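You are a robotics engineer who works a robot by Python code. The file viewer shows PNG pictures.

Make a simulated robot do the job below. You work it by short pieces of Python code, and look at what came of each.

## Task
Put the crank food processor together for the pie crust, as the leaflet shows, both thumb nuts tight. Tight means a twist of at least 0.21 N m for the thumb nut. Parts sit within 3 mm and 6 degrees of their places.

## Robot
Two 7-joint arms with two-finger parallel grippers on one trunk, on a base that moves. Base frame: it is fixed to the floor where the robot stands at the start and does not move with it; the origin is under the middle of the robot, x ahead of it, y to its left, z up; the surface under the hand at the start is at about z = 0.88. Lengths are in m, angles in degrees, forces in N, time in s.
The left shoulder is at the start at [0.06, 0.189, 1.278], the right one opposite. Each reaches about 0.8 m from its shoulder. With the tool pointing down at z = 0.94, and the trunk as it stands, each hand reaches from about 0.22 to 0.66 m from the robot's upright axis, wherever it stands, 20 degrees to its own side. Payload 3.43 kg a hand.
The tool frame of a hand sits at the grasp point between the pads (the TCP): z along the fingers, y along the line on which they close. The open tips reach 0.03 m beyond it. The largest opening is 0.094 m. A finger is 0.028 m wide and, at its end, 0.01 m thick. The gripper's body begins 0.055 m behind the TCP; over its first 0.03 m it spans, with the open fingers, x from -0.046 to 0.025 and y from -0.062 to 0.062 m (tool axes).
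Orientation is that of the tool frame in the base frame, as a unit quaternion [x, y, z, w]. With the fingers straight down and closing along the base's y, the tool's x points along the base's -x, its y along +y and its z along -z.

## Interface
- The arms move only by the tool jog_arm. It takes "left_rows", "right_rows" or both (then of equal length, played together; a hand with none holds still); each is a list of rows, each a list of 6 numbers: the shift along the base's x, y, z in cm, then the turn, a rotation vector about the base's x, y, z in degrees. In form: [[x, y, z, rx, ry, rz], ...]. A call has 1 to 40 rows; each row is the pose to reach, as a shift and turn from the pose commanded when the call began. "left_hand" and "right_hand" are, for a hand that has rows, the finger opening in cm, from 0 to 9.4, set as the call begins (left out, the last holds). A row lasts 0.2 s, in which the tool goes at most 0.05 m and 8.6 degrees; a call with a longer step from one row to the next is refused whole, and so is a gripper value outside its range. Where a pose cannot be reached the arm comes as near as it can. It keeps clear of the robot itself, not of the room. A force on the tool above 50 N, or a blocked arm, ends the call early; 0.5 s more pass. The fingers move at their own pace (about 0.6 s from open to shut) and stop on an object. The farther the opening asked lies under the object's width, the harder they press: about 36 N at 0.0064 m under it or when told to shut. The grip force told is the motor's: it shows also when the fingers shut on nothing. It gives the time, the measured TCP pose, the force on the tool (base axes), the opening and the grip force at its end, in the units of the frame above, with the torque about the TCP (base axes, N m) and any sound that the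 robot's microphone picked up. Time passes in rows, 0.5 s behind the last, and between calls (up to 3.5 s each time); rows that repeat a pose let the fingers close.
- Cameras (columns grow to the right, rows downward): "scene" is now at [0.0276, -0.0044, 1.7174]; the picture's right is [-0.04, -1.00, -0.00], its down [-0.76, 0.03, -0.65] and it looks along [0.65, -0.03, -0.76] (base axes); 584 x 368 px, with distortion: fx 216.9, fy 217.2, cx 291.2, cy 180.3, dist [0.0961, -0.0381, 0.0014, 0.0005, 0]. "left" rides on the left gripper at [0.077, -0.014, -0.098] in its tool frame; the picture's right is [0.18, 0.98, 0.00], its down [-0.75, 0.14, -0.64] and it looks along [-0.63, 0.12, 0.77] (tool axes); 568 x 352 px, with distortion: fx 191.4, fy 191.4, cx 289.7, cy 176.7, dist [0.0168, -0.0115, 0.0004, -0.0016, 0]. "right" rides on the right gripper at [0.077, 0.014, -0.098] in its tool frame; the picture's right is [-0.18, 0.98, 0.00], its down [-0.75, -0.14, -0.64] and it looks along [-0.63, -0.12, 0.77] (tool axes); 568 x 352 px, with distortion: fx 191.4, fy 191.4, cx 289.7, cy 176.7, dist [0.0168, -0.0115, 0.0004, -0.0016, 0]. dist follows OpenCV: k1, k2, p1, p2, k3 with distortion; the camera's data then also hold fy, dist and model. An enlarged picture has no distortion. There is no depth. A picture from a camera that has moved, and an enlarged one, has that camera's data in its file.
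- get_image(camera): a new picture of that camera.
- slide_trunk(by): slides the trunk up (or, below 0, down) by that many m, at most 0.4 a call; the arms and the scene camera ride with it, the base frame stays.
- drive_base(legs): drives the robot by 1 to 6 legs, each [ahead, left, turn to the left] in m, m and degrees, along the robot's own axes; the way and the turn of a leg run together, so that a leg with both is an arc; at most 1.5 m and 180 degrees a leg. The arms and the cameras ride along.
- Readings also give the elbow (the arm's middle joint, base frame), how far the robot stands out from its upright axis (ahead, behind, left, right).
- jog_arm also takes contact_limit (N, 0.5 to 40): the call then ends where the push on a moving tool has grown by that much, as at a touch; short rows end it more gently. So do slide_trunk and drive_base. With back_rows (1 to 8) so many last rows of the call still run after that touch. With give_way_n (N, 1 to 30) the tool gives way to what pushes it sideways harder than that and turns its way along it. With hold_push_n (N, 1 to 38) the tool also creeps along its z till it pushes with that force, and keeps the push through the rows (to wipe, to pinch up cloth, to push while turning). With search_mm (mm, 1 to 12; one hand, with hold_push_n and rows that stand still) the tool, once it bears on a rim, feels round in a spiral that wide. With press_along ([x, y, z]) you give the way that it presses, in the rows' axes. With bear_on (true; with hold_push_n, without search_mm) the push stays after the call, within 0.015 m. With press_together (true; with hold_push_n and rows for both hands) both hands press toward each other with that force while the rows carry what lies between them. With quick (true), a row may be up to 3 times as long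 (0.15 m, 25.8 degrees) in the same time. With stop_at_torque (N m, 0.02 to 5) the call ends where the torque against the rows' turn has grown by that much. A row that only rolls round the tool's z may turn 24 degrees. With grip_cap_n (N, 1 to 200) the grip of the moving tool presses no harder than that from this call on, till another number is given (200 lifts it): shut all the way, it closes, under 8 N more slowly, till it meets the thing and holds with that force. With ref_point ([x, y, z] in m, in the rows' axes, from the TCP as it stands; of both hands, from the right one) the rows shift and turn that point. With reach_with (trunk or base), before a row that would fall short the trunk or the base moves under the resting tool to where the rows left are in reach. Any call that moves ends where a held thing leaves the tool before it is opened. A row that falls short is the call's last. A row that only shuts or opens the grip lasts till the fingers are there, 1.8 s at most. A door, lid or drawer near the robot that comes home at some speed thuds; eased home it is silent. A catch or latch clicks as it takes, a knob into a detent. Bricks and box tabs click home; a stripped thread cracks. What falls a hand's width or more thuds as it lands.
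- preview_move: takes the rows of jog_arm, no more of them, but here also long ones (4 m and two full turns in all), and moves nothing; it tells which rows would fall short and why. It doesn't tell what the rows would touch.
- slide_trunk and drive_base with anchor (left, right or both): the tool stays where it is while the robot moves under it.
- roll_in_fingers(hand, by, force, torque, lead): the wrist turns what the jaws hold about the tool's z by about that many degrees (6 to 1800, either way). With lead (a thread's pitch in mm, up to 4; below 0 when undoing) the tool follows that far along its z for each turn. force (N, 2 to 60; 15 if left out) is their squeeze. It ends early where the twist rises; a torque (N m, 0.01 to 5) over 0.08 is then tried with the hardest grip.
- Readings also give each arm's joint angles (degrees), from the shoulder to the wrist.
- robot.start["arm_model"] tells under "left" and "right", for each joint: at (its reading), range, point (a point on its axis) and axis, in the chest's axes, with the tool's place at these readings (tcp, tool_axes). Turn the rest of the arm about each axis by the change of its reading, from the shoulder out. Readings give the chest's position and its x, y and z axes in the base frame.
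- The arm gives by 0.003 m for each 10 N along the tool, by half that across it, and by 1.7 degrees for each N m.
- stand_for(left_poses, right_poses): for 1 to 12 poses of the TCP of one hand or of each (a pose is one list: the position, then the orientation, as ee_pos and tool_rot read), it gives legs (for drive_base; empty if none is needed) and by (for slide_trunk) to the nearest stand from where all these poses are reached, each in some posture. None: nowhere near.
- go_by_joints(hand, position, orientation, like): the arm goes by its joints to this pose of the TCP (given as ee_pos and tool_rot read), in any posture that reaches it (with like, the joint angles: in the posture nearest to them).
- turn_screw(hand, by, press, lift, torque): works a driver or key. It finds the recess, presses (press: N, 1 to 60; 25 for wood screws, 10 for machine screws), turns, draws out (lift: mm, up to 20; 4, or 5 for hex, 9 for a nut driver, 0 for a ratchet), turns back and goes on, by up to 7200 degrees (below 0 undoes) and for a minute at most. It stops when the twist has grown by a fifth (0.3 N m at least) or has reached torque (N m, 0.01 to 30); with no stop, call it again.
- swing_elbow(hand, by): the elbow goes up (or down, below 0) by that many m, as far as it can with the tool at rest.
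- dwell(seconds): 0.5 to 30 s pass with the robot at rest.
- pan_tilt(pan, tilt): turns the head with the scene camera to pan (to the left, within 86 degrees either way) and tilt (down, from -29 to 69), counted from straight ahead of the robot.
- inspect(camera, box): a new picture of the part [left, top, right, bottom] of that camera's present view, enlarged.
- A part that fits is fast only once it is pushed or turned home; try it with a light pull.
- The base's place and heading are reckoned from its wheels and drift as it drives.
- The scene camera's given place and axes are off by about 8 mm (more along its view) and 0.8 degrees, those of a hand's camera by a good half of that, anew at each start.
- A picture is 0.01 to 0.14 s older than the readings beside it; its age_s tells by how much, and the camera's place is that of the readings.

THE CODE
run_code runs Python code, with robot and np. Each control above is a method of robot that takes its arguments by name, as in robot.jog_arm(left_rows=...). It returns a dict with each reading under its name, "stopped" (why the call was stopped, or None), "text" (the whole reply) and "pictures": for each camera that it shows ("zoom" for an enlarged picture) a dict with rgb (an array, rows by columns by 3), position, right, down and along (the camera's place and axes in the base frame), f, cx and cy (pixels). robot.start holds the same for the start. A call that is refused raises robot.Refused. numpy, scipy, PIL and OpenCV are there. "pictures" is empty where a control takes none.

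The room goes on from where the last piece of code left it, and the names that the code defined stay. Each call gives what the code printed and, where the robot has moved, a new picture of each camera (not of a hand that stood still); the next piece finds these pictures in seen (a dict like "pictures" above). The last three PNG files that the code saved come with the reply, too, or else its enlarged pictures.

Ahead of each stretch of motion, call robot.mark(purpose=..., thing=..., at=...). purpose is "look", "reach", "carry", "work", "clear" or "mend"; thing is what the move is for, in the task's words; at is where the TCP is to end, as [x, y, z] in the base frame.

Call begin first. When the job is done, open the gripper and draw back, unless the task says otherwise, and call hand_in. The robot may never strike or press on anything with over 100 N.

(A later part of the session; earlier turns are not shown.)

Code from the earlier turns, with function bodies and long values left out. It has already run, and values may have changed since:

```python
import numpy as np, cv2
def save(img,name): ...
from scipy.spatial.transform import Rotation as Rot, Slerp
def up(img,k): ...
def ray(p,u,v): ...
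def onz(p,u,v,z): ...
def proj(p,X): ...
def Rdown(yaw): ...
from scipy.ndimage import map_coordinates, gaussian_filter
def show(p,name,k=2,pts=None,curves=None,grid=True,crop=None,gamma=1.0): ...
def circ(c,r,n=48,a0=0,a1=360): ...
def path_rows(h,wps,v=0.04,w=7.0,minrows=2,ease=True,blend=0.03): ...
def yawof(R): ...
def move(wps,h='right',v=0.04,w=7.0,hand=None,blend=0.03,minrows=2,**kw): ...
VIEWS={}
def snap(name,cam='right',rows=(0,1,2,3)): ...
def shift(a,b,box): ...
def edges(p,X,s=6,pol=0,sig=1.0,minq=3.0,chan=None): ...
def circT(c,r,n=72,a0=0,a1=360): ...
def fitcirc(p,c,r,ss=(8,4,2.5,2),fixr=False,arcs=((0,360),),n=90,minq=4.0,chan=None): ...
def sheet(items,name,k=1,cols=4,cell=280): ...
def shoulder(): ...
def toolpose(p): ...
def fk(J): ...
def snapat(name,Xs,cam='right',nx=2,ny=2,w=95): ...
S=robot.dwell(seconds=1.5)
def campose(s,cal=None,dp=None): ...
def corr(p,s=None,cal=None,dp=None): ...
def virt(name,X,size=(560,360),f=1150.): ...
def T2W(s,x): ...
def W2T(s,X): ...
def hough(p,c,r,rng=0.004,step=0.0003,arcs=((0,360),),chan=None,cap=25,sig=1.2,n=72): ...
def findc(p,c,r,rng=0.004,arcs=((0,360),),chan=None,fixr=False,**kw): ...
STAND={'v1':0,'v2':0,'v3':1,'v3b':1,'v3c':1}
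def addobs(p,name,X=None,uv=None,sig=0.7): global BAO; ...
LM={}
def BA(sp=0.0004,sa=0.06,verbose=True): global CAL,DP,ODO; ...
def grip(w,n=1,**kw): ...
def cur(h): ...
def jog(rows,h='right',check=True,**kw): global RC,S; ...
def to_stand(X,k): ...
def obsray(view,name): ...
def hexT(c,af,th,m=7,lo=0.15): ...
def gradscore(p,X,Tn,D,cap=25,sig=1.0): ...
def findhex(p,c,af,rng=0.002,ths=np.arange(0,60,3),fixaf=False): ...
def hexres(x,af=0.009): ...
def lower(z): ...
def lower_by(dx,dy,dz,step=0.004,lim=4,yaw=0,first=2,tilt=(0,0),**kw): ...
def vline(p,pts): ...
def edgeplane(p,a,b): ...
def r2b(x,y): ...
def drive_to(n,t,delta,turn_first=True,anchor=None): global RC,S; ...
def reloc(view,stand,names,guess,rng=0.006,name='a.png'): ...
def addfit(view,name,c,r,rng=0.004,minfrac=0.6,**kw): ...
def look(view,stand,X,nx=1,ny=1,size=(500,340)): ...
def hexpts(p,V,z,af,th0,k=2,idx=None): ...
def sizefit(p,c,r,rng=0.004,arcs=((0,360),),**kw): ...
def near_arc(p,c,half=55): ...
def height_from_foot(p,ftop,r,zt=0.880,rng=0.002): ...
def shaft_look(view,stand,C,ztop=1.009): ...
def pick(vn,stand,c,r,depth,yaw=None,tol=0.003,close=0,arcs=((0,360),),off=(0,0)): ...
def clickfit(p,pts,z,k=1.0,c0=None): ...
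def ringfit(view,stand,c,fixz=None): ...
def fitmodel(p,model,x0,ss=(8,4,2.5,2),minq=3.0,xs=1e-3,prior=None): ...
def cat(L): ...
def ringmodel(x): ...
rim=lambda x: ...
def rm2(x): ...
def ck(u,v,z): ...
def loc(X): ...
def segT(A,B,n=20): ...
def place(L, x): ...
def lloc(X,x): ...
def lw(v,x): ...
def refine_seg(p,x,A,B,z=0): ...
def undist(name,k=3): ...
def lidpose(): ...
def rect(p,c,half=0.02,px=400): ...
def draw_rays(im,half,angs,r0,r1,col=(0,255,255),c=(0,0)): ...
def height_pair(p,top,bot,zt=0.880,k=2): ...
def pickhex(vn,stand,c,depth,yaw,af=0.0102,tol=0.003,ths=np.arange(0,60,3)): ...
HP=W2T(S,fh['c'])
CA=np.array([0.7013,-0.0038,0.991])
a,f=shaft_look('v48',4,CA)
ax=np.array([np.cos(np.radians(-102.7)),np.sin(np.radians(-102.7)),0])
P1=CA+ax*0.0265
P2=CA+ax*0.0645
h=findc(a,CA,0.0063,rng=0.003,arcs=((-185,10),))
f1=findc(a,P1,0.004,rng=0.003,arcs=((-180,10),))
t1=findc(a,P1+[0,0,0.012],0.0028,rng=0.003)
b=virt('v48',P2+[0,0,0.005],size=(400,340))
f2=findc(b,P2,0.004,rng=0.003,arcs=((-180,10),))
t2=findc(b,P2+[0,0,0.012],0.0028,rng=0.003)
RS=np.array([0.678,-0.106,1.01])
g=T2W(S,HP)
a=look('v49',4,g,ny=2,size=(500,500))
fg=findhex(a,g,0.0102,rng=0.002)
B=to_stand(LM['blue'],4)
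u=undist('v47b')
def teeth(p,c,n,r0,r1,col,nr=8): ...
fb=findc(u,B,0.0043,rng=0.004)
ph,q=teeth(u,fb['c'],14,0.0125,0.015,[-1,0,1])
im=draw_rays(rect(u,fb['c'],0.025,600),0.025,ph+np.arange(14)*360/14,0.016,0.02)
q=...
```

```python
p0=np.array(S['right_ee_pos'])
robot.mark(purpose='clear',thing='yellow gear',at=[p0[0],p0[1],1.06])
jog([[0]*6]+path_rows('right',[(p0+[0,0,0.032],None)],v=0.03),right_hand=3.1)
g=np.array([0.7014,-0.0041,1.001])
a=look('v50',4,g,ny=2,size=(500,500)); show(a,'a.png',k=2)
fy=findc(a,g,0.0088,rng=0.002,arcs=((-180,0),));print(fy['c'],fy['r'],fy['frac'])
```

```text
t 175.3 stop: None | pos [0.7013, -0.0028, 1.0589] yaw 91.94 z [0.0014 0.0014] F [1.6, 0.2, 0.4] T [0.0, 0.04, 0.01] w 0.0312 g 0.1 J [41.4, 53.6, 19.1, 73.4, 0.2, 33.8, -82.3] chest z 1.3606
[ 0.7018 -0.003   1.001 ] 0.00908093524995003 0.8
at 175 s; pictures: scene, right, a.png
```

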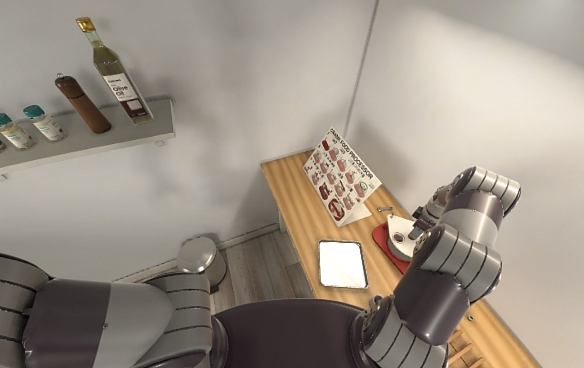

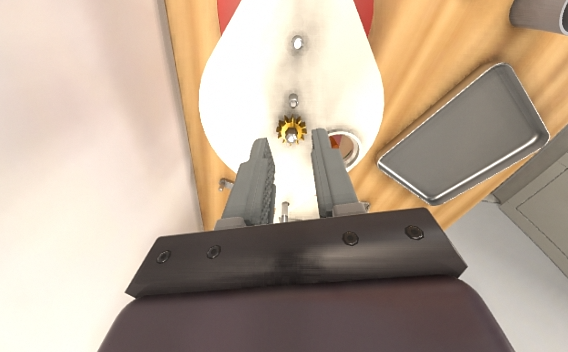

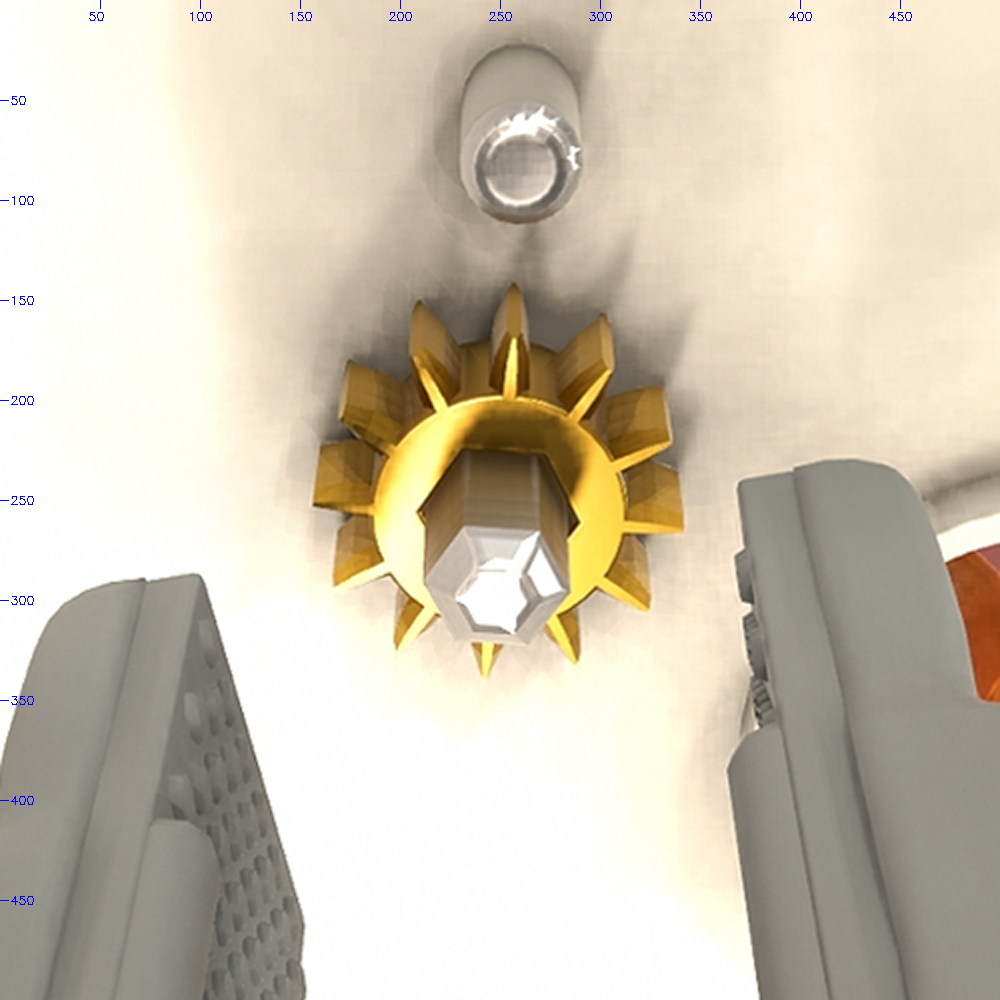

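```python
B=np.array([0.4999,-0.0891,0.8903])
robot.mark(purpose='reach',thing='blue gear',at=[B[0],B[1],0.914])
move([([0.57,-0.06,1.06],Rdown(80)),([B[0],B[1],0.995],Rdown(74.6)),([B[0],B[1],0.955],None)],v=0.036,blend=0.025,hand=4.2)
a=look('v51',4,B); fb=sizefit(a,B,0.0043,rng=0.005);print(fb['c'],fb['r'],fb['frac'],fb['cs'])
ph,q=teeth(a,fb['c'],14,0.012,0.0148,[-1,0,1]);print(ph,q)
show(a,'a.png',k=2,curves=[circ(fb['c'],fb['r'])]+[fb['c']+0.0156*np.array([[np.cos(t),np.sin(t),0] for t in np.radians(ph+np.arange(14)*360/14)])])
```

```text
t 177.8 stop: None | pos [0.4984, -0.0904, 0.9551] yaw 74.63 z [ 0.0012 -0.0016] F [-0.7, 0.6, 0.3] T [0.0, -0.02, -0.01] w 0.042 g 0.0 J [52.5, 47.7, 42.5, 100.2, -0.2, -10.7, -75.8] chest z 1.3606
[ 0.499  -0.0902  0.8903] 0.0042266501379342285 1.0 [ 0.4996 -0.0889  0.8875]
23.81703192257639 18.15226720326278
at 178 s; pictures: scene, right, a.png
```

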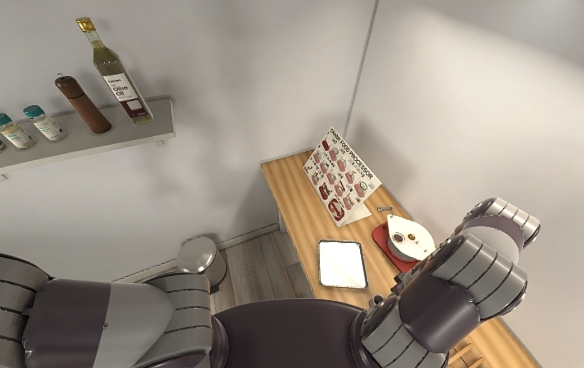

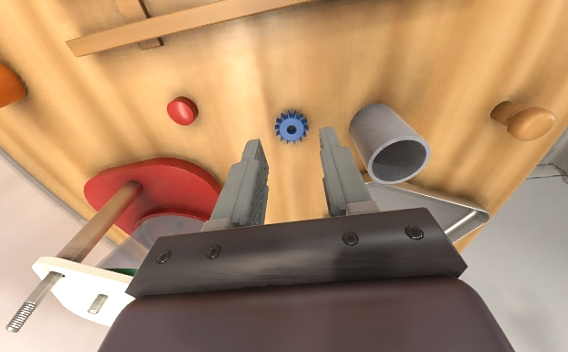

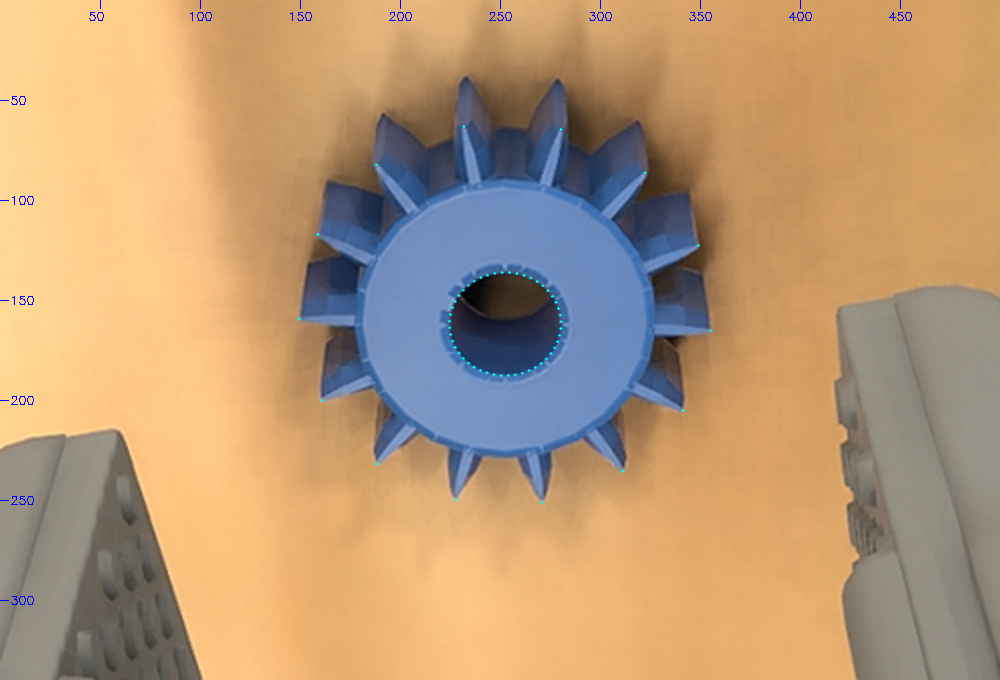

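```python
a,fb=pick('v52',4,fb['c'],0.00423,0.0065,yaw=75.2)
ph,q=teeth(a,fb['c'],14,0.012,0.0148,[-1,0,1]);print(ph,q)
show(a,'a.png',k=2,curves=[circ(fb['c'],fb['r'])]+[fb['c']+0.0156*np.array([[np.cos(t),np.sin(t),0] for t in np.radians(ph+np.arange(14)*360/14)])])
```

```text
t 179.1 stop: None | pos [0.4995, -0.0898, 0.9145] yaw 75.05 z [-0.0012  0.0016] F [0.5, -0.8, 0.5] T [0.03, 0.0, -0.06] w 0.042 g 0.1 J [52.6, 56.1, 42.8, 93.0, -0.2, -11.9, -76.3] chest z 1.3606
before [ 0.4998 -0.0889  0.8903] 0.00422 1.0 [-0.0009 -0.0001  0.0242]
t 179.6 stop: None | pos [0.5001, -0.0902, 0.9148] yaw 75.05 z [-0.0012  0.0016] F [-0.4, -0.4, 0.0] T [0.03, 0.03, -0.02] w 0.0295 g 35.6 J [52.5, 55.9, 42.8, 93.1, -0.3, -11.8, -76.2] chest z 1.3606
held [ 0.5004 -0.0889  0.8903] 0.00424 0.98 [-0.0013  0.      0.0245]
23.418269942890596 11.136054655296789
at 180 s; pictures: scene, right, a.png
```

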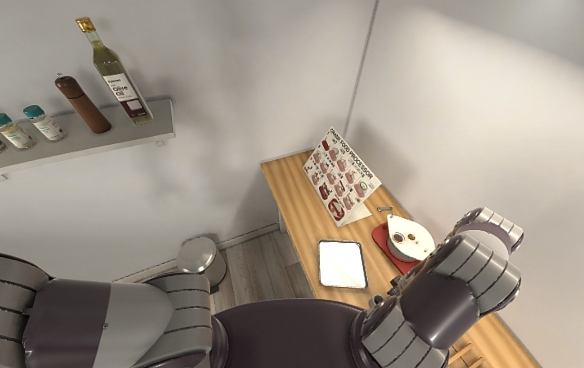

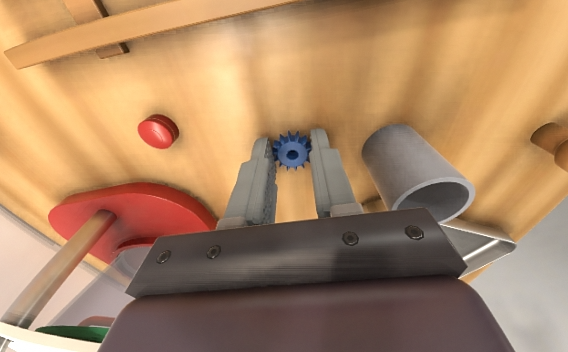

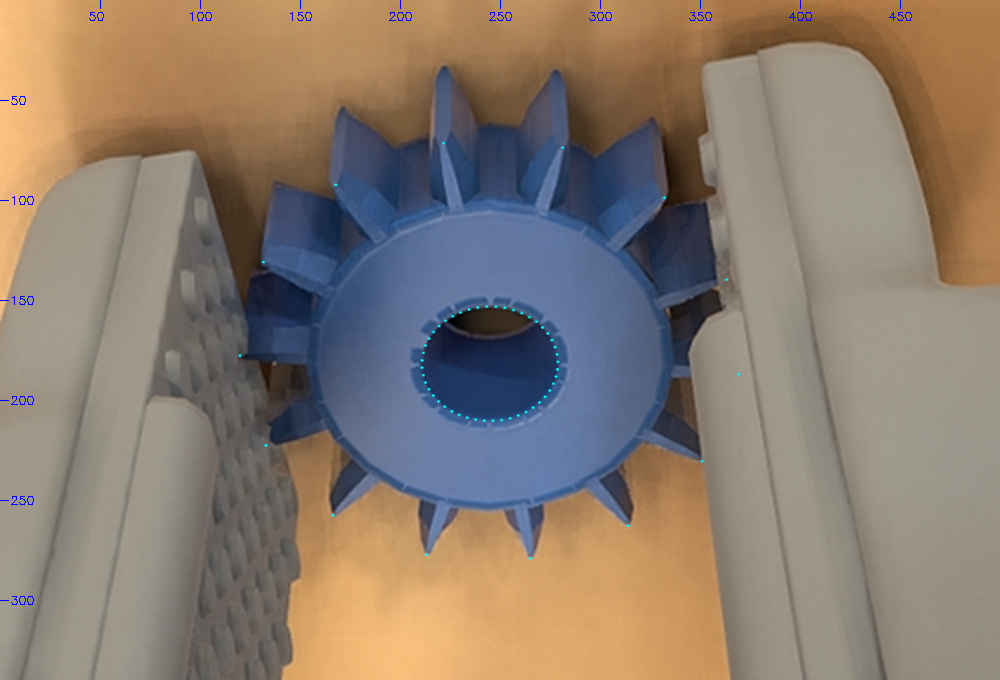

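```python
HP=W2T(S,fb['c']); HTH=(ph-yawof(Rot.from_quat(S['right_tool_rot']))+12.857)%25.714-12.857;print(HP,HTH)
ay=virt('v50',fy['c'],size=(500,500))
phy,q=teeth(ay,fy['c'],12,0.0105,0.013,[1,0,-1.6]);print('yellow phase',phy,q)
P1=np.array([0.6962,-0.0290,0.991])
yw=90.2-HTH
tg=P1-Rdown(yw).apply([HP[0],HP[1],0])
robot.mark(purpose='carry',thing='blue gear',at=[tg[0],tg[1],1.026])
p0=np.array(S['right_ee_pos'])
move([([p0[0]+0.005,p0[1],1.0],None),([0.57,-0.07,1.085],Rdown(82)),([tg[0],tg[1],1.088],Rdown(yw)),([tg[0],tg[1],1.076],None)],v=0.036,blend=0.025)
a=look('v53',4,P1+[0,0,0.012],ny=3,size=(400,600))
f1=findc(a,P1,0.004,rng=0.003,arcs=((-180,10),));print('pin1 foot',f1['c'],f1['r'],f1['frac'])
t1=findc(a,P1+[0,0,0.012],0.003,rng=0.003);print('pin1 top',t1['c'],t1['r'],t1['frac'])
g=T2W(S,HP);a2=virt('v53',g,size=(400,400));fg=findc(a2,g,0.00423,rng=0.002);print('gear',fg['c'],fg['r'],fg['frac'],W2T(S,fg['c']))
show(a,'a.png',k=2,curves=[circ(f1['c'],f1['r']),circ(t1['c'],t1['r']),circ(fg['c'],fg['r'])])
```

```text
[-0.0013  0.      0.0245] -0.20001845196549795
yellow phase 16.84048616587439 17.87665468400257
t 182.4 stop: None | pos [0.6968, -0.0296, 1.0754] yaw 90.32 z [-0.      0.0028] F [0.1, 0.9, 0.4] T [-0.04, 0.02, 0.01] w 0.0295 g 35.7 J [44.5, 51.1, 17.7, 78.1, 0.4, 33.1, -84.0] chest z 1.3628
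pin1 foot [ 0.6964 -0.0286  0.991 ] 0.004108316411540178 0.8085106382978723
pin1 top [ 0.6961 -0.0277  1.003 ] 0.0030540974126110803 0.6333333333333333
gear [ 0.6968 -0.0282  1.0509] 0.004261607343919053 0.9444444444444444 [-0.0013  0.      0.0245]
at 182 s; pictures: scene, right, a.png
```

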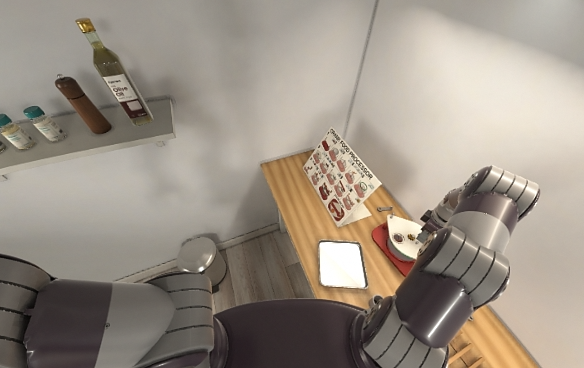

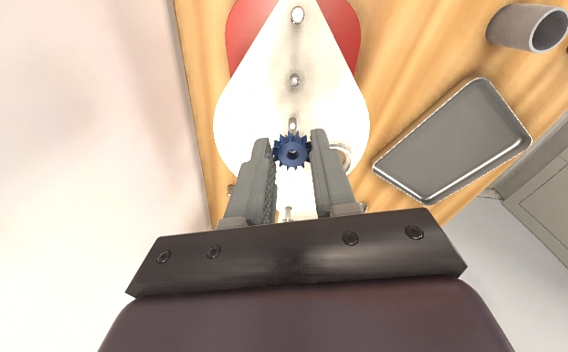

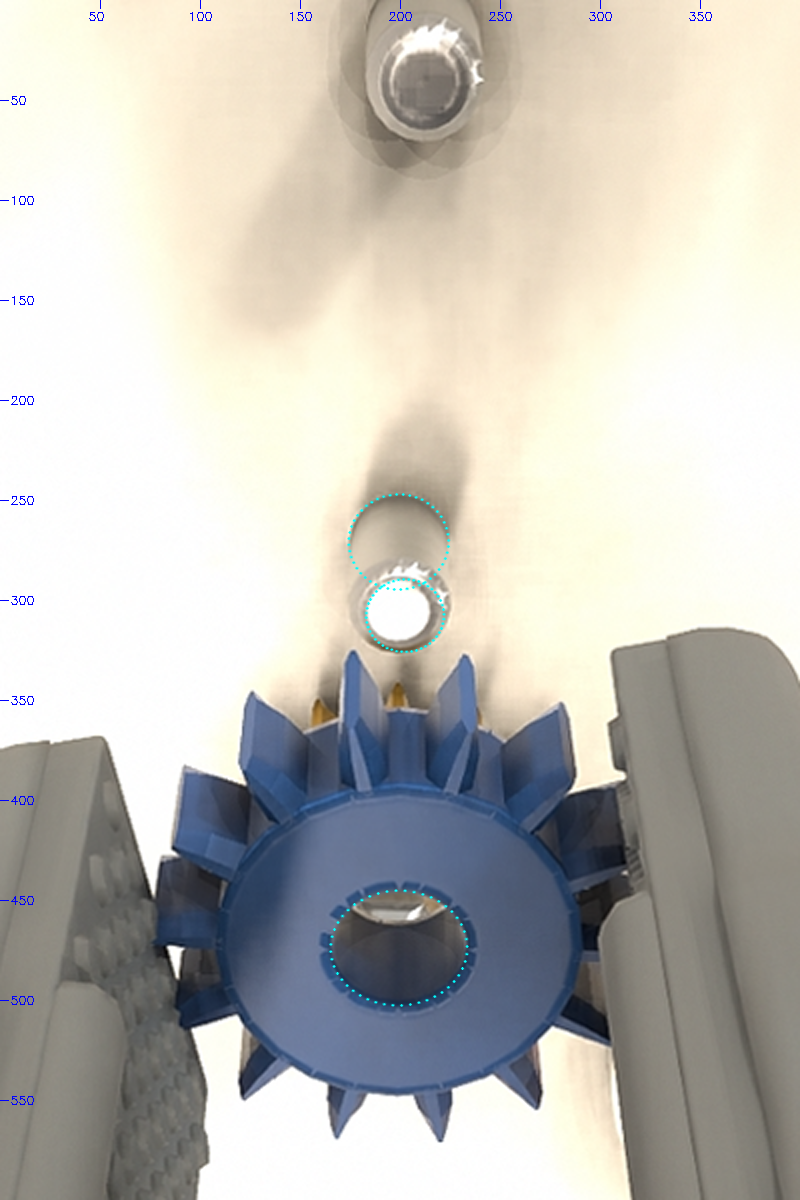

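```python
print(onz(a,198.5,305,1.003))
lower_by(-0.0003,-0.0001,0.052,step=0.005,lim=4)
g=T2W(S,HP);print('gear top',g)
a=look('v54',4,g,ny=2,size=(500,500)); fg=findc(a,g,0.00423,rng=0.002);print('gear',fg['c'],fg['r'],fg['frac'],W2T(S,fg['c']))
show(a,'a.png',k=2)
```

```text
[ 0.6966 -0.0282  1.003 ]
t 184.8 stop: stopped in row 9 (right hand): the force on the tool changed by as much as was asked; the commanded pose now lies on the row's line, as far along as the tool got | pos [0.6949, -0.0285, 1.039] yaw 90.24 z [-0.      0.0028] F [-0.7, 0.9, -0.6] T [0.04, 0.0, 0.03] w 0.0295 g 35.5 J [44.5, 56.0, 18.6, 75.1, 0.3, 30.3, -84.0] chest z 1.3628
   >> stopped in row 9 (right hand): the force on the tool changed by as much as was asked; the commanded pose now lies on the row's line, as far along as the tool got
sank 0.0364
gear top [ 0.6949 -0.0271  1.0145]
gear [ 0.6948 -0.0271  1.0145] 0.004266312728012906 0.9555555555555556 [-0.0013  0.0001  0.0245]
at 185 s; pictures: scene, right, a.png
```

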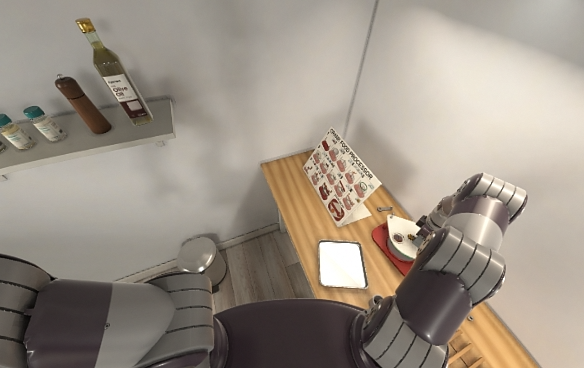

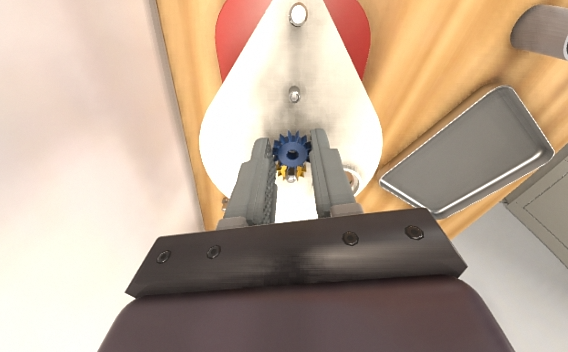

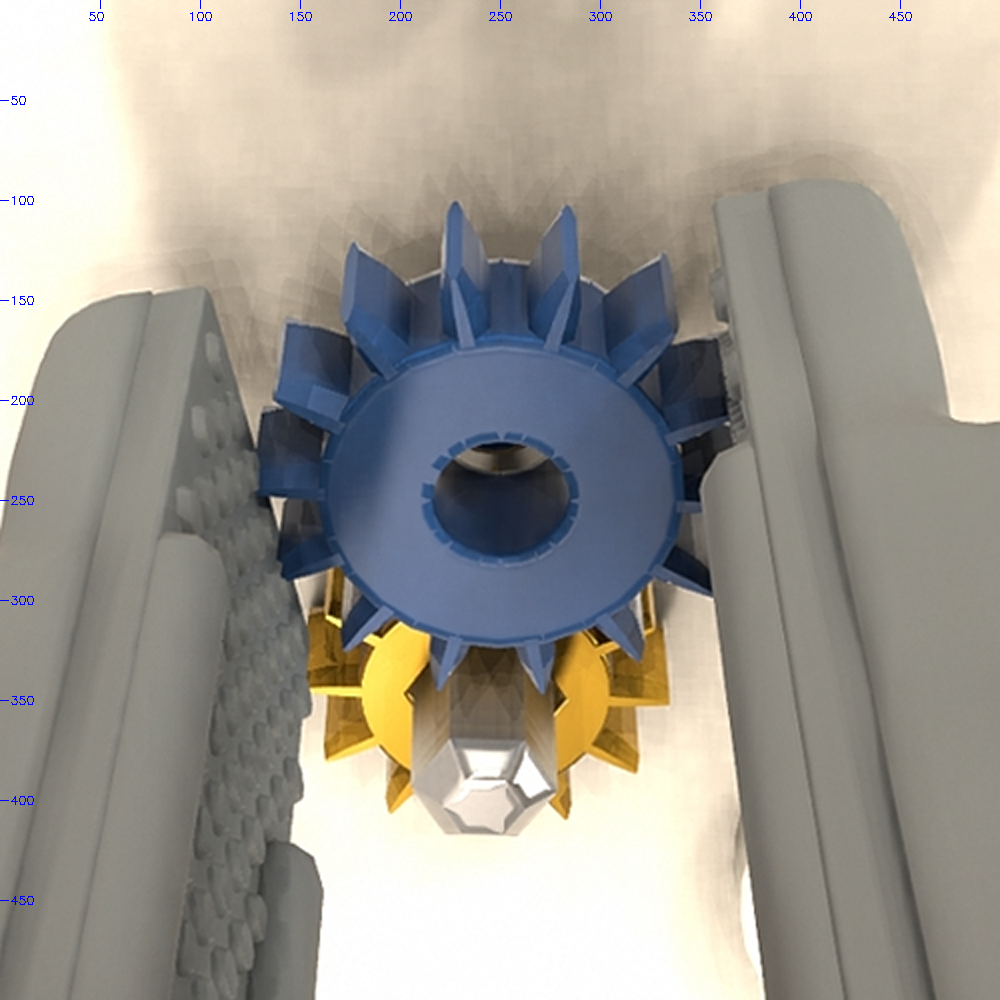

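```python
P2=np.array([0.688,-0.067,0.991])
res={}
for v in ('v53','v54'):
    if v=='v54': snapat(v,[P2+[0,0,0.008]],nx=1,ny=1)
    b=virt(v,P2+[0,0,0.012],size=(260,260))
    show(b,'a.png' if v=='v53' else 'b.png',k=4)
a=virt('v54',fg['c'],size=(500,500))
f=findhex(a,[0.701,-0.003,1.009],0.009,rng=0.003,fixaf=True,ths=np.arange(42,52,2));print('shaft',f['c'],f['th'],f['frac'])
show(a,'c.png',k=4,curves=[f['curve'],circ([*fg['c'][:2],1.003],0.0025)],crop=(170,190,330,440))
```

```text
shaft [ 0.7013 -0.0003  1.009 ] 44.193094417187645 0.7142857142857143
at 185 s; pictures: a.png, b.png, c.png
```

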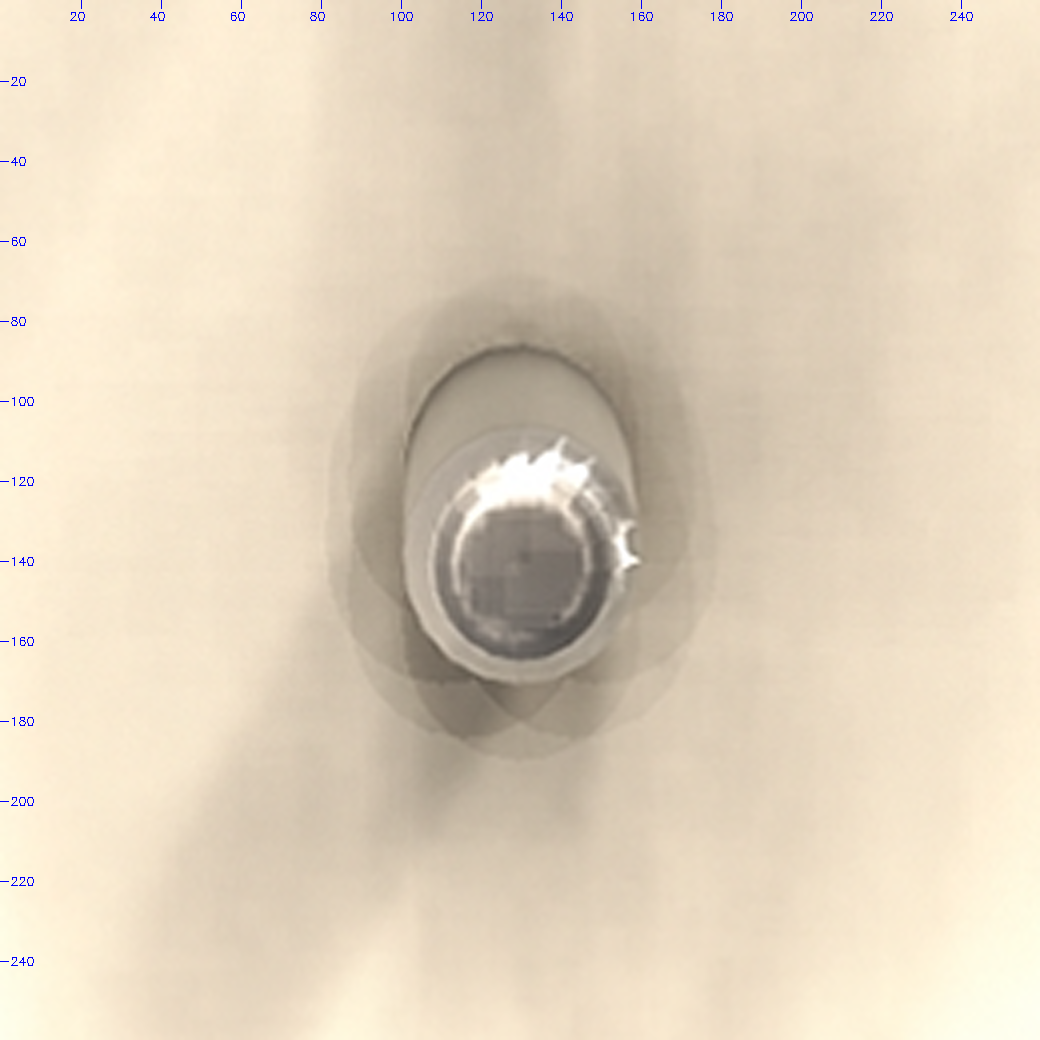

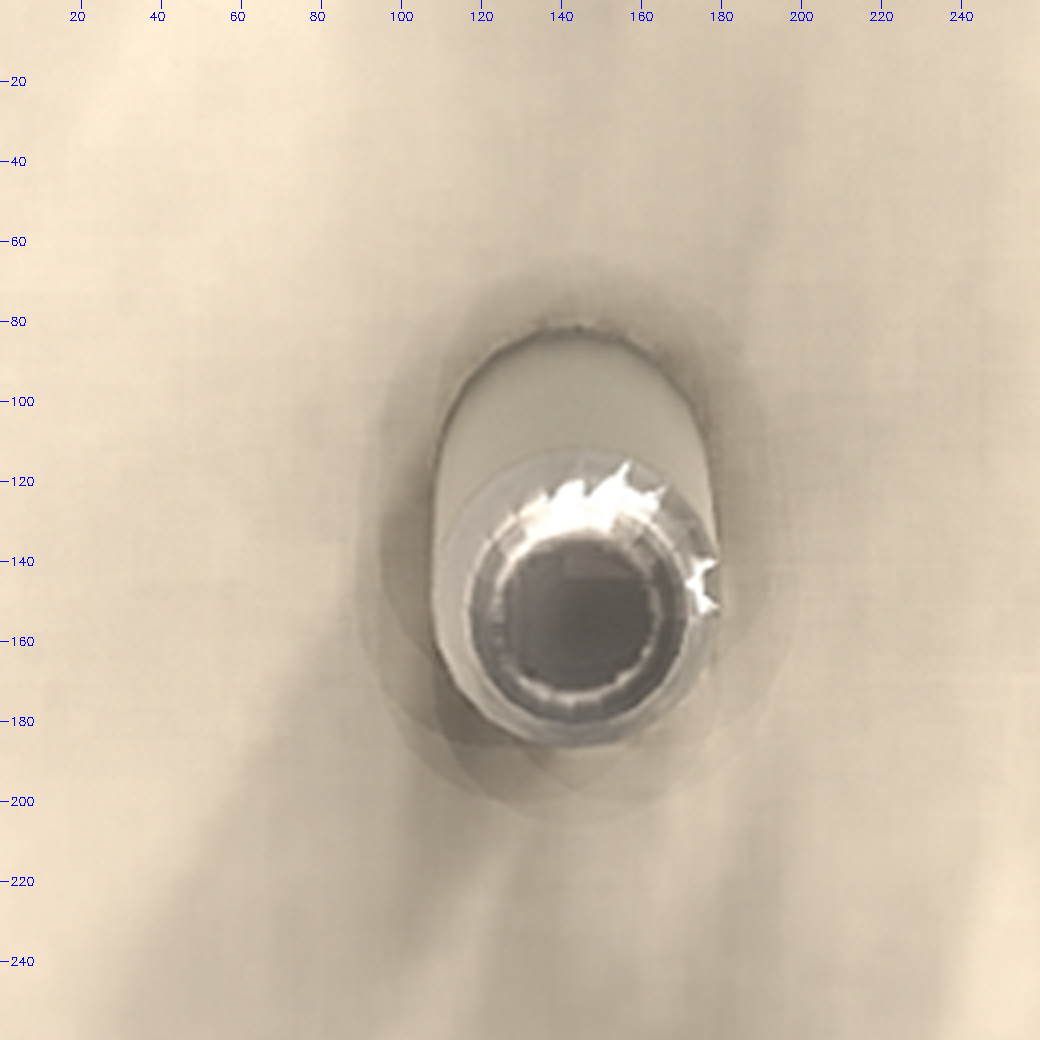

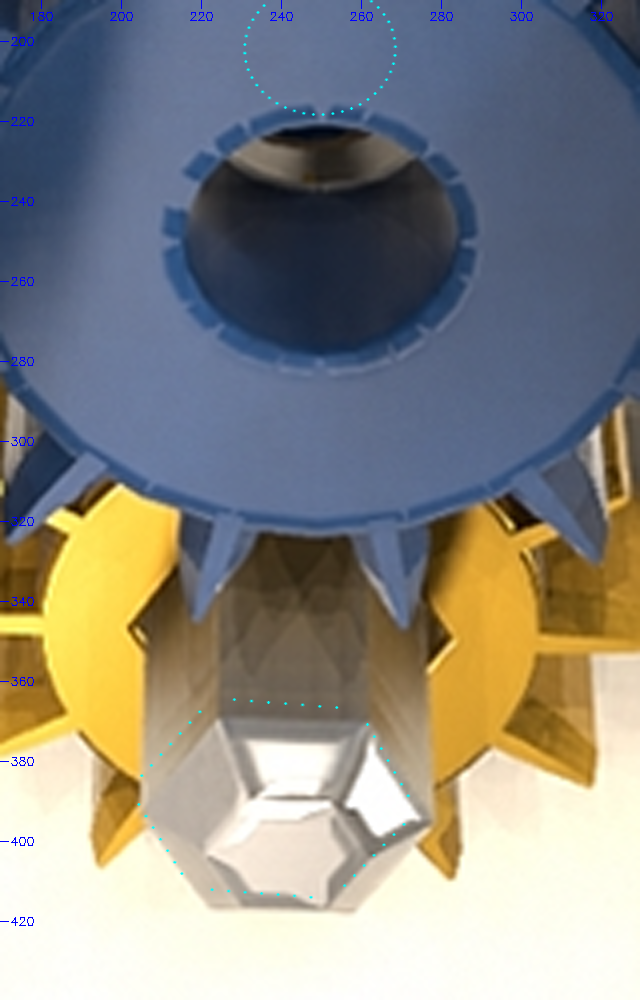

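```python
for v,top,ft in (('v53',(130,141),(129.5,86)),('v54',(144,154),(143,82))):
    b=virt(v,P2+[0,0,0.012],size=(260,260))
    for z in (0.990,0.991,0.992):
        e=onz(b,*ft,z); print(v,z,'foot centre',e+[0,0.004,0])
    for z in (1.002,1.003,1.004,1.005): print(v,z,'top',onz(b,*top,z))
    t2=findc(b,onz(b,*top,1.003),0.003,rng=0.001);print(t2['c'],t2['r'],t2['frac'])
a3=virt('v53',P1+[0,0,0.012],size=(400,600))
print('v53 pin1 top',onz(a3,198.5,305,1.003),onz(a3,198.5,305,1.004))
print('pin flat far edge',onz(a,249,225,1.003),onz(a,249,225,1.004),'bore bottom far edge',onz(a,249.5,237,1.0045+0.0006))
print('gear',fg['c'])
# yellow hub
fy2=findc(a,[0.701,-0.001,1.001],0.009,rng=0.003,arcs=((-40,30),(150,220)));print('yellow',fy2['c'],fy2['r'],fy2['frac'])
```

```text
v53 0.99 foot centre [ 0.6875 -0.0656  0.99  ]
v53 0.991 foot centre [ 0.6874 -0.0658  0.991 ]
v53 0.992 foot centre [ 0.6874 -0.066   0.992 ]
v53 1.002 top [ 0.6883 -0.0654  1.002 ]
v53 1.003 top [ 0.6882 -0.0656  1.003 ]
v53 1.004 top [ 0.6882 -0.0659  1.004 ]
v53 1.005 top [ 0.6882 -0.0661  1.005 ]
[ 0.6882 -0.0656  1.003 ] 0.0029499172199316894 0.7777777777777778
v54 0.99 foot centre [ 0.6862 -0.0643  0.99  ]
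v54 0.991 foot centre [ 0.6861 -0.0645  0.991 ]
v54 0.992 foot centre [ 0.6861 -0.0648  0.992 ]
v54 1.002 top [ 0.6869 -0.0639  1.002 ]
v54 1.003 top [ 0.6869 -0.0642  1.003 ]
v54 1.004 top [ 0.6869 -0.0645  1.004 ]
v54 1.005 top [ 0.6868 -0.0648  1.005 ]
[ 0.6869 -0.0643  1.003 ] 0.002989249003792172 0.8111111111111111
v53 pin1 top [ 0.6966 -0.0282  1.003 ] [ 0.6965 -0.0287  1.004 ]
pin flat far edge [ 0.6955 -0.0236  1.003 ] [ 0.6954 -0.0242  1.004 ] bore bottom far edge [ 0.6956 -0.023   1.0051]
gear [ 0.6948 -0.0271  1.0145]
yellow [ 0.7005 -0.0015  1.001 ] 0.009195129542969192 0.8529411764705882
at 185 s; pictures: none, as the robot has not moved
```

```python
lower_by(0.0005,0.0002,0.016,step=0.003,lim=9,first=1)
g=T2W(S,HP);print('gear top',g)
a=look('v55',4,g,ny=2,size=(500,500)); fg=findc(a,g,0.00423,rng=0.002);print('gear',fg['c'],fg['r'],fg['frac'],W2T(S,fg['c']))
show(a,'a.png',k=2)
```

```text
t 186.3 stop: None | pos [0.6969, -0.029, 1.0272] yaw 90.24 z [0.0014 0.0014] F [-0.2, -1.8, 4.9] T [-0.07, 0.05, -0.03] w 0.0295 g 35.9 J [44.5, 58.2, 18.6, 73.4, 0.2, 29.7, -83.8] chest z 1.3624
sank 0.0118
gear top [ 0.6969 -0.0276  1.0027]
gear [ 0.6962 -0.0274  1.0027] 0.0041442656138692665 0.5111111111111111 [-0.0015  0.0007  0.0245]
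at 186 s; pictures: scene, right, a.png
```

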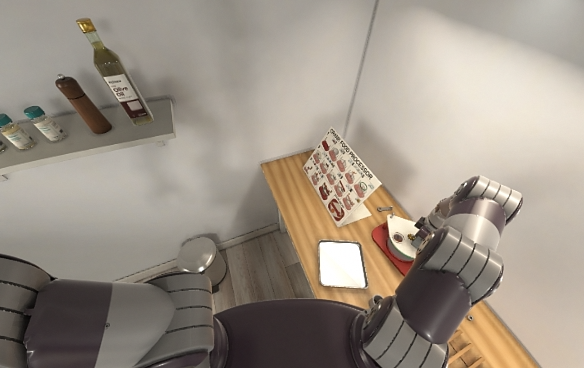

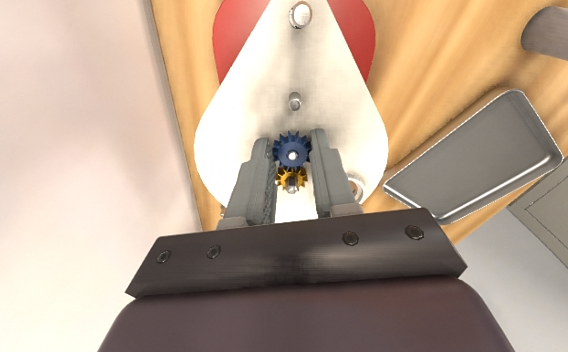

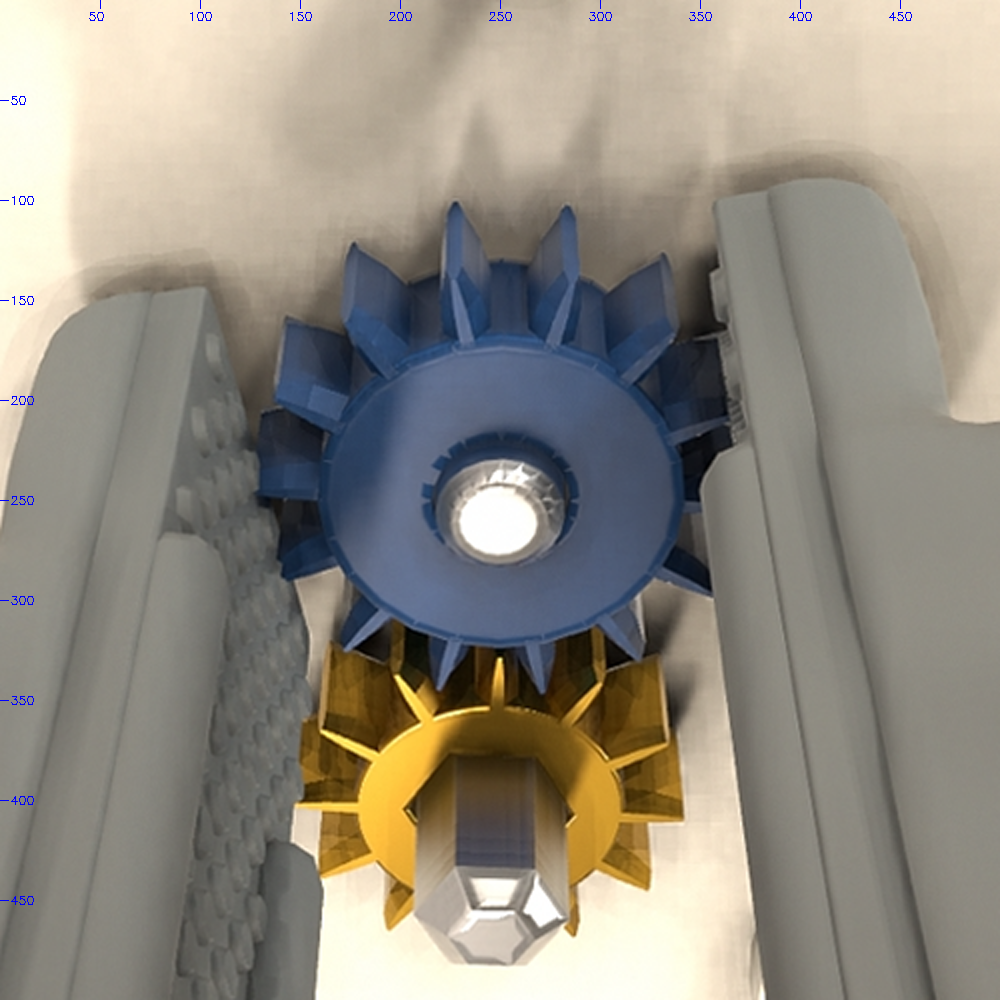

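```python
BK=to_stand([0.587,-0.505,0.89],4);print(BK,shoulder(),np.linalg.norm((BK-shoulder())[:2]))
def pv(pos,R):
    p0,R0=cur('right')
    return robot.preview_move(right_rows=[[*map(float,(np.array(pos)-p0)*100),*map(float,(R*R0.inv()).as_rotvec(degrees=True))]])['text']
for z in (0.92,0.935,0.98,1.02):
    print(z,pv([BK[0],BK[1],z],Rdown(20)))
print(robot.stand_for(right_poses=[[*map(float,[BK[0],BK[1],0.93]),*map(float,Rdown(20).as_quat())],[*map(float,[BK[0],BK[1],0.99]),*map(float,Rdown(20).as_quat())],[0.688,-0.066,1.05,*map(float,Rdown(60).as_quat())]])['text'])
its=[]
for v in VIEWS:
    V=VIEWS[v]
    if V['full'].get('fy') and 'right_ee_pos' in V['S']:
        try:
            X=to_stand([0.587,-0.505,0.9],STAND[v]) if STAND.get(v,0) in ODO else np.array([0.587,-0.505,0.9])
            q=virt(v,X,size=(60,60))
            if q['rgb'].max(axis=2).min()>0: print(v,STAND.get(v),V['S']['right_ee_pos']);its.append(virt(v,X,size=(360,360))['rgb'])
        except Exception as e: pass
if its: save(up(np.hstack(its[:3]),1),'a.png')
```

```text
[ 0.5939 -0.5007  0.89  ] [ 0.2349 -0.0838  1.3623] 0.5501604274645008
0.92 right hand would fall short: row 1 (row 1: joint 6 at its end (1 is at the shoulder); short by 0.011 m and 2.0 degrees; the last pose is in reach with the trunk moved by -0.05 m; with reach_with the robot looks for a place from which the rows are in reach)
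0.935 every row is in reach
0.98 every row is in reach
1.02 every row is in reach
legs: [[-0.075, -0.075, 0.0], [0.0, 0.0, 15.0]]
by: -0.2
v2 0 [0.5289, 0.0535, 1.1321]
v10 2 [0.2855, -0.406, 1.062]
v23 4 [0.558, -0.4035, 1.0903]
v29 4 [0.6527, -0.4042, 0.9689]
at 186 s; pictures: scene, a.png
```

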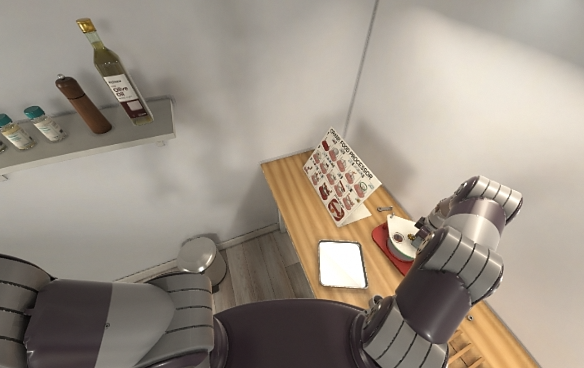

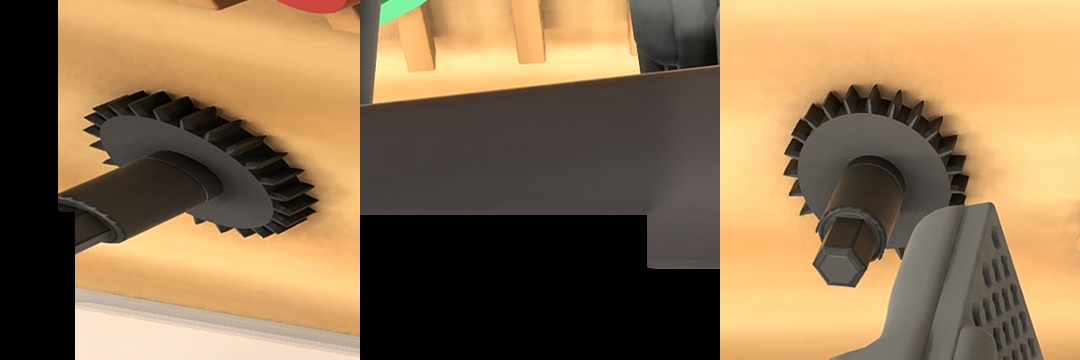

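```python
b23=virt('v23',BK+[0,0,0.02],size=(360,360)); b29=virt('v29',BK+[0,0,0.02],size=(560,460))
show(b23,'a.png',k=3,gamma=0.55); show(b29,'b.png',k=2,gamma=0.55)
```

```text
at 186 s; pictures: a.png, b.png
```

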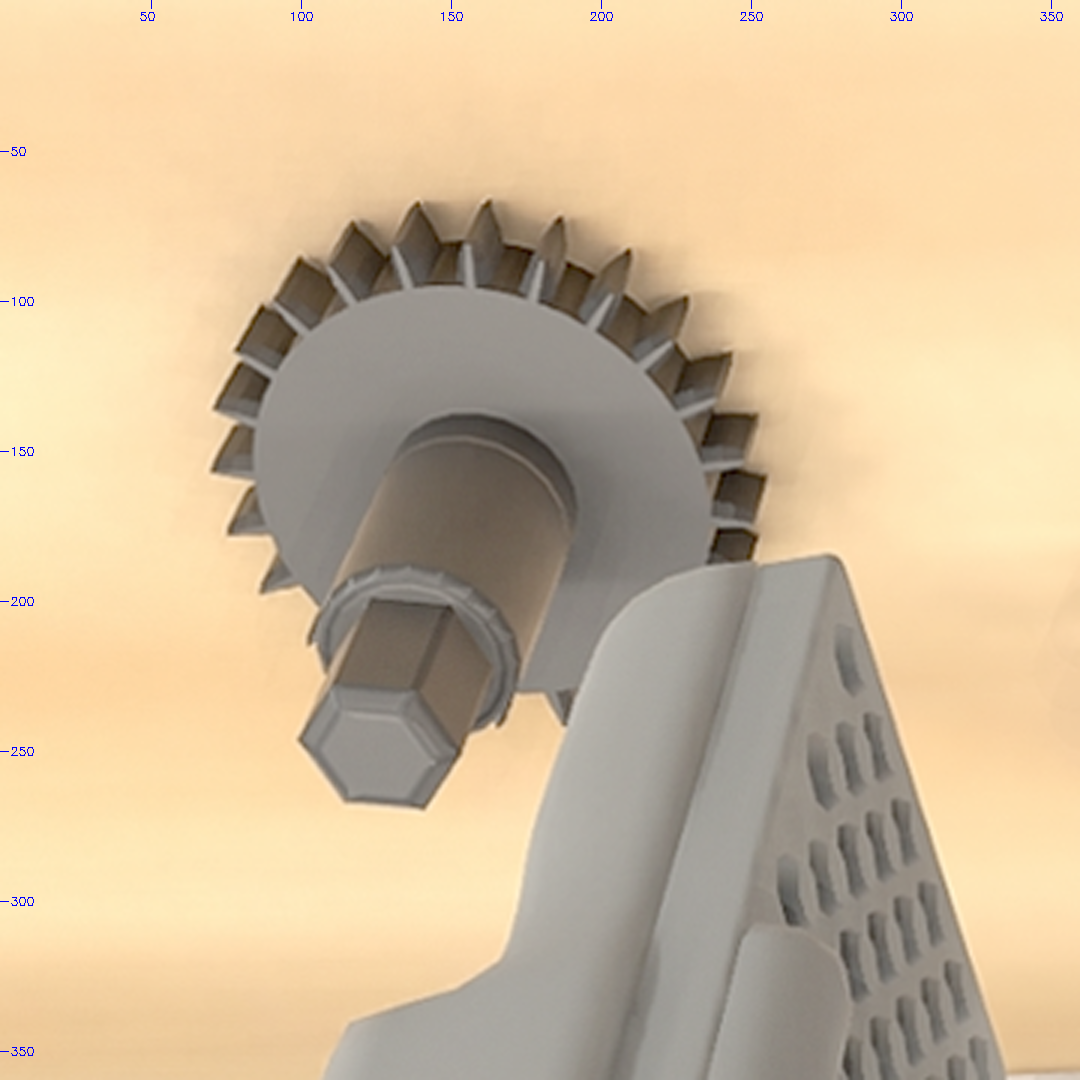

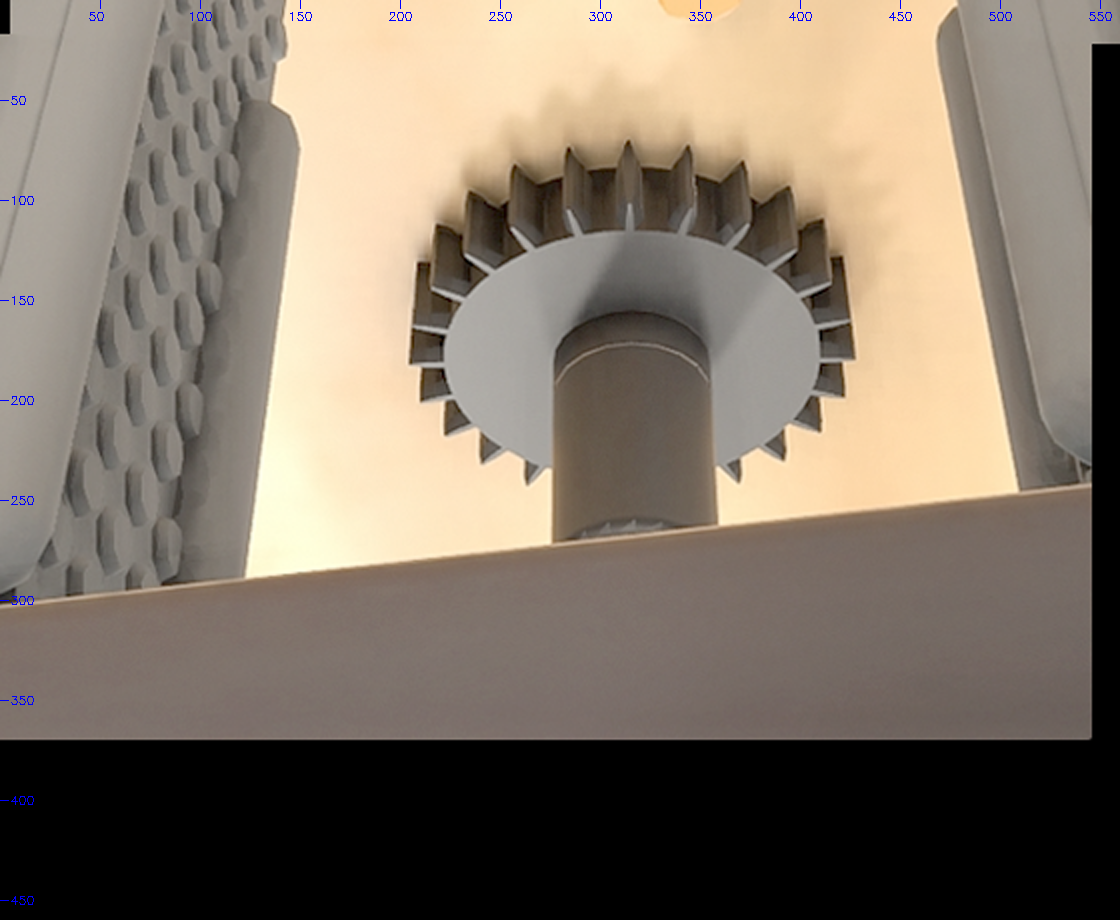

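```python
c23=onz(b23,160,161,0.890); d23=findc(b23,c23,0.0215,rng=0.003,arcs=((0,360),));print('disc23',d23['c'],d23['r'],d23['frac'])
c29=onz(b29,316,177,0.890); d29=findc(b29,c29,0.0215,rng=0.003);print('disc29',d29['c'],d29['r'],d29['frac'])
def zon(p,u,v,c):
    o,d=ray(p,u,v); s=((c-o)[:2]@d[:2])/(d[:2]@d[:2]); return o+s*d
print('hex top',zon(b23,126.5,248,d23['c']),'shoulder',zon(b23,137.5,216,d23['c']))
fx=findhex(b23,zon(b23,126.5,248,d23['c']),0.012,rng=0.001);print(fx['c'],fx['af'],fx['th'],fx['frac'])
sh=findc(b23,zon(b23,137.5,216,d23['c']),0.009,rng=0.001);print(sh['c'],sh['r'],sh['frac'])
for p,d in ((b23,d23),(b29,d29)):
    print(teeth(p,d['c'],24,0.0225,0.0245,[-1,0,0]))
for uv in ((155.5,82),(181,88),(204,99),(131,82),(71,137),(76,179)): 
    X=onz(b23,*uv,0.89)-d23['c'];print(np.hypot(*X[:2]),np.degrees(np.arctan2(X[1],X[0]))%15)
```

```text
disc23 [ 0.5957 -0.5125  0.89  ] 0.02139712398262281 0.6555555555555556
disc29 [ 0.597  -0.5108  0.89  ] 0.021297030804767064 0.8222222222222222
hex top [ 0.5958 -0.5125  0.9342] shoulder [ 0.5953 -0.5128  0.9186]
[ 0.596  -0.5129  0.9342] 0.011381982100527188 1.837457296400596 0.6666666666666666
[ 0.5963 -0.5129  0.9186] 0.008772435227761693 0.5444444444444444
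(np.float64(11.92922045756499), np.float64(4.62861906277294))
(np.float64(8.684459096638722), np.float64(4.006126627735022))
0.02518686196937532 0.9754434401662593
0.025148098585826256 0.2925816046486318
0.02525284578319807 0.20367004333837713
0.025338025430786025 1.0825815550367395
0.025253683795083862 1.6313467262080792
0.025355141826255766 1.7370066815046101
at 186 s; pictures: none, as the robot has not moved
```

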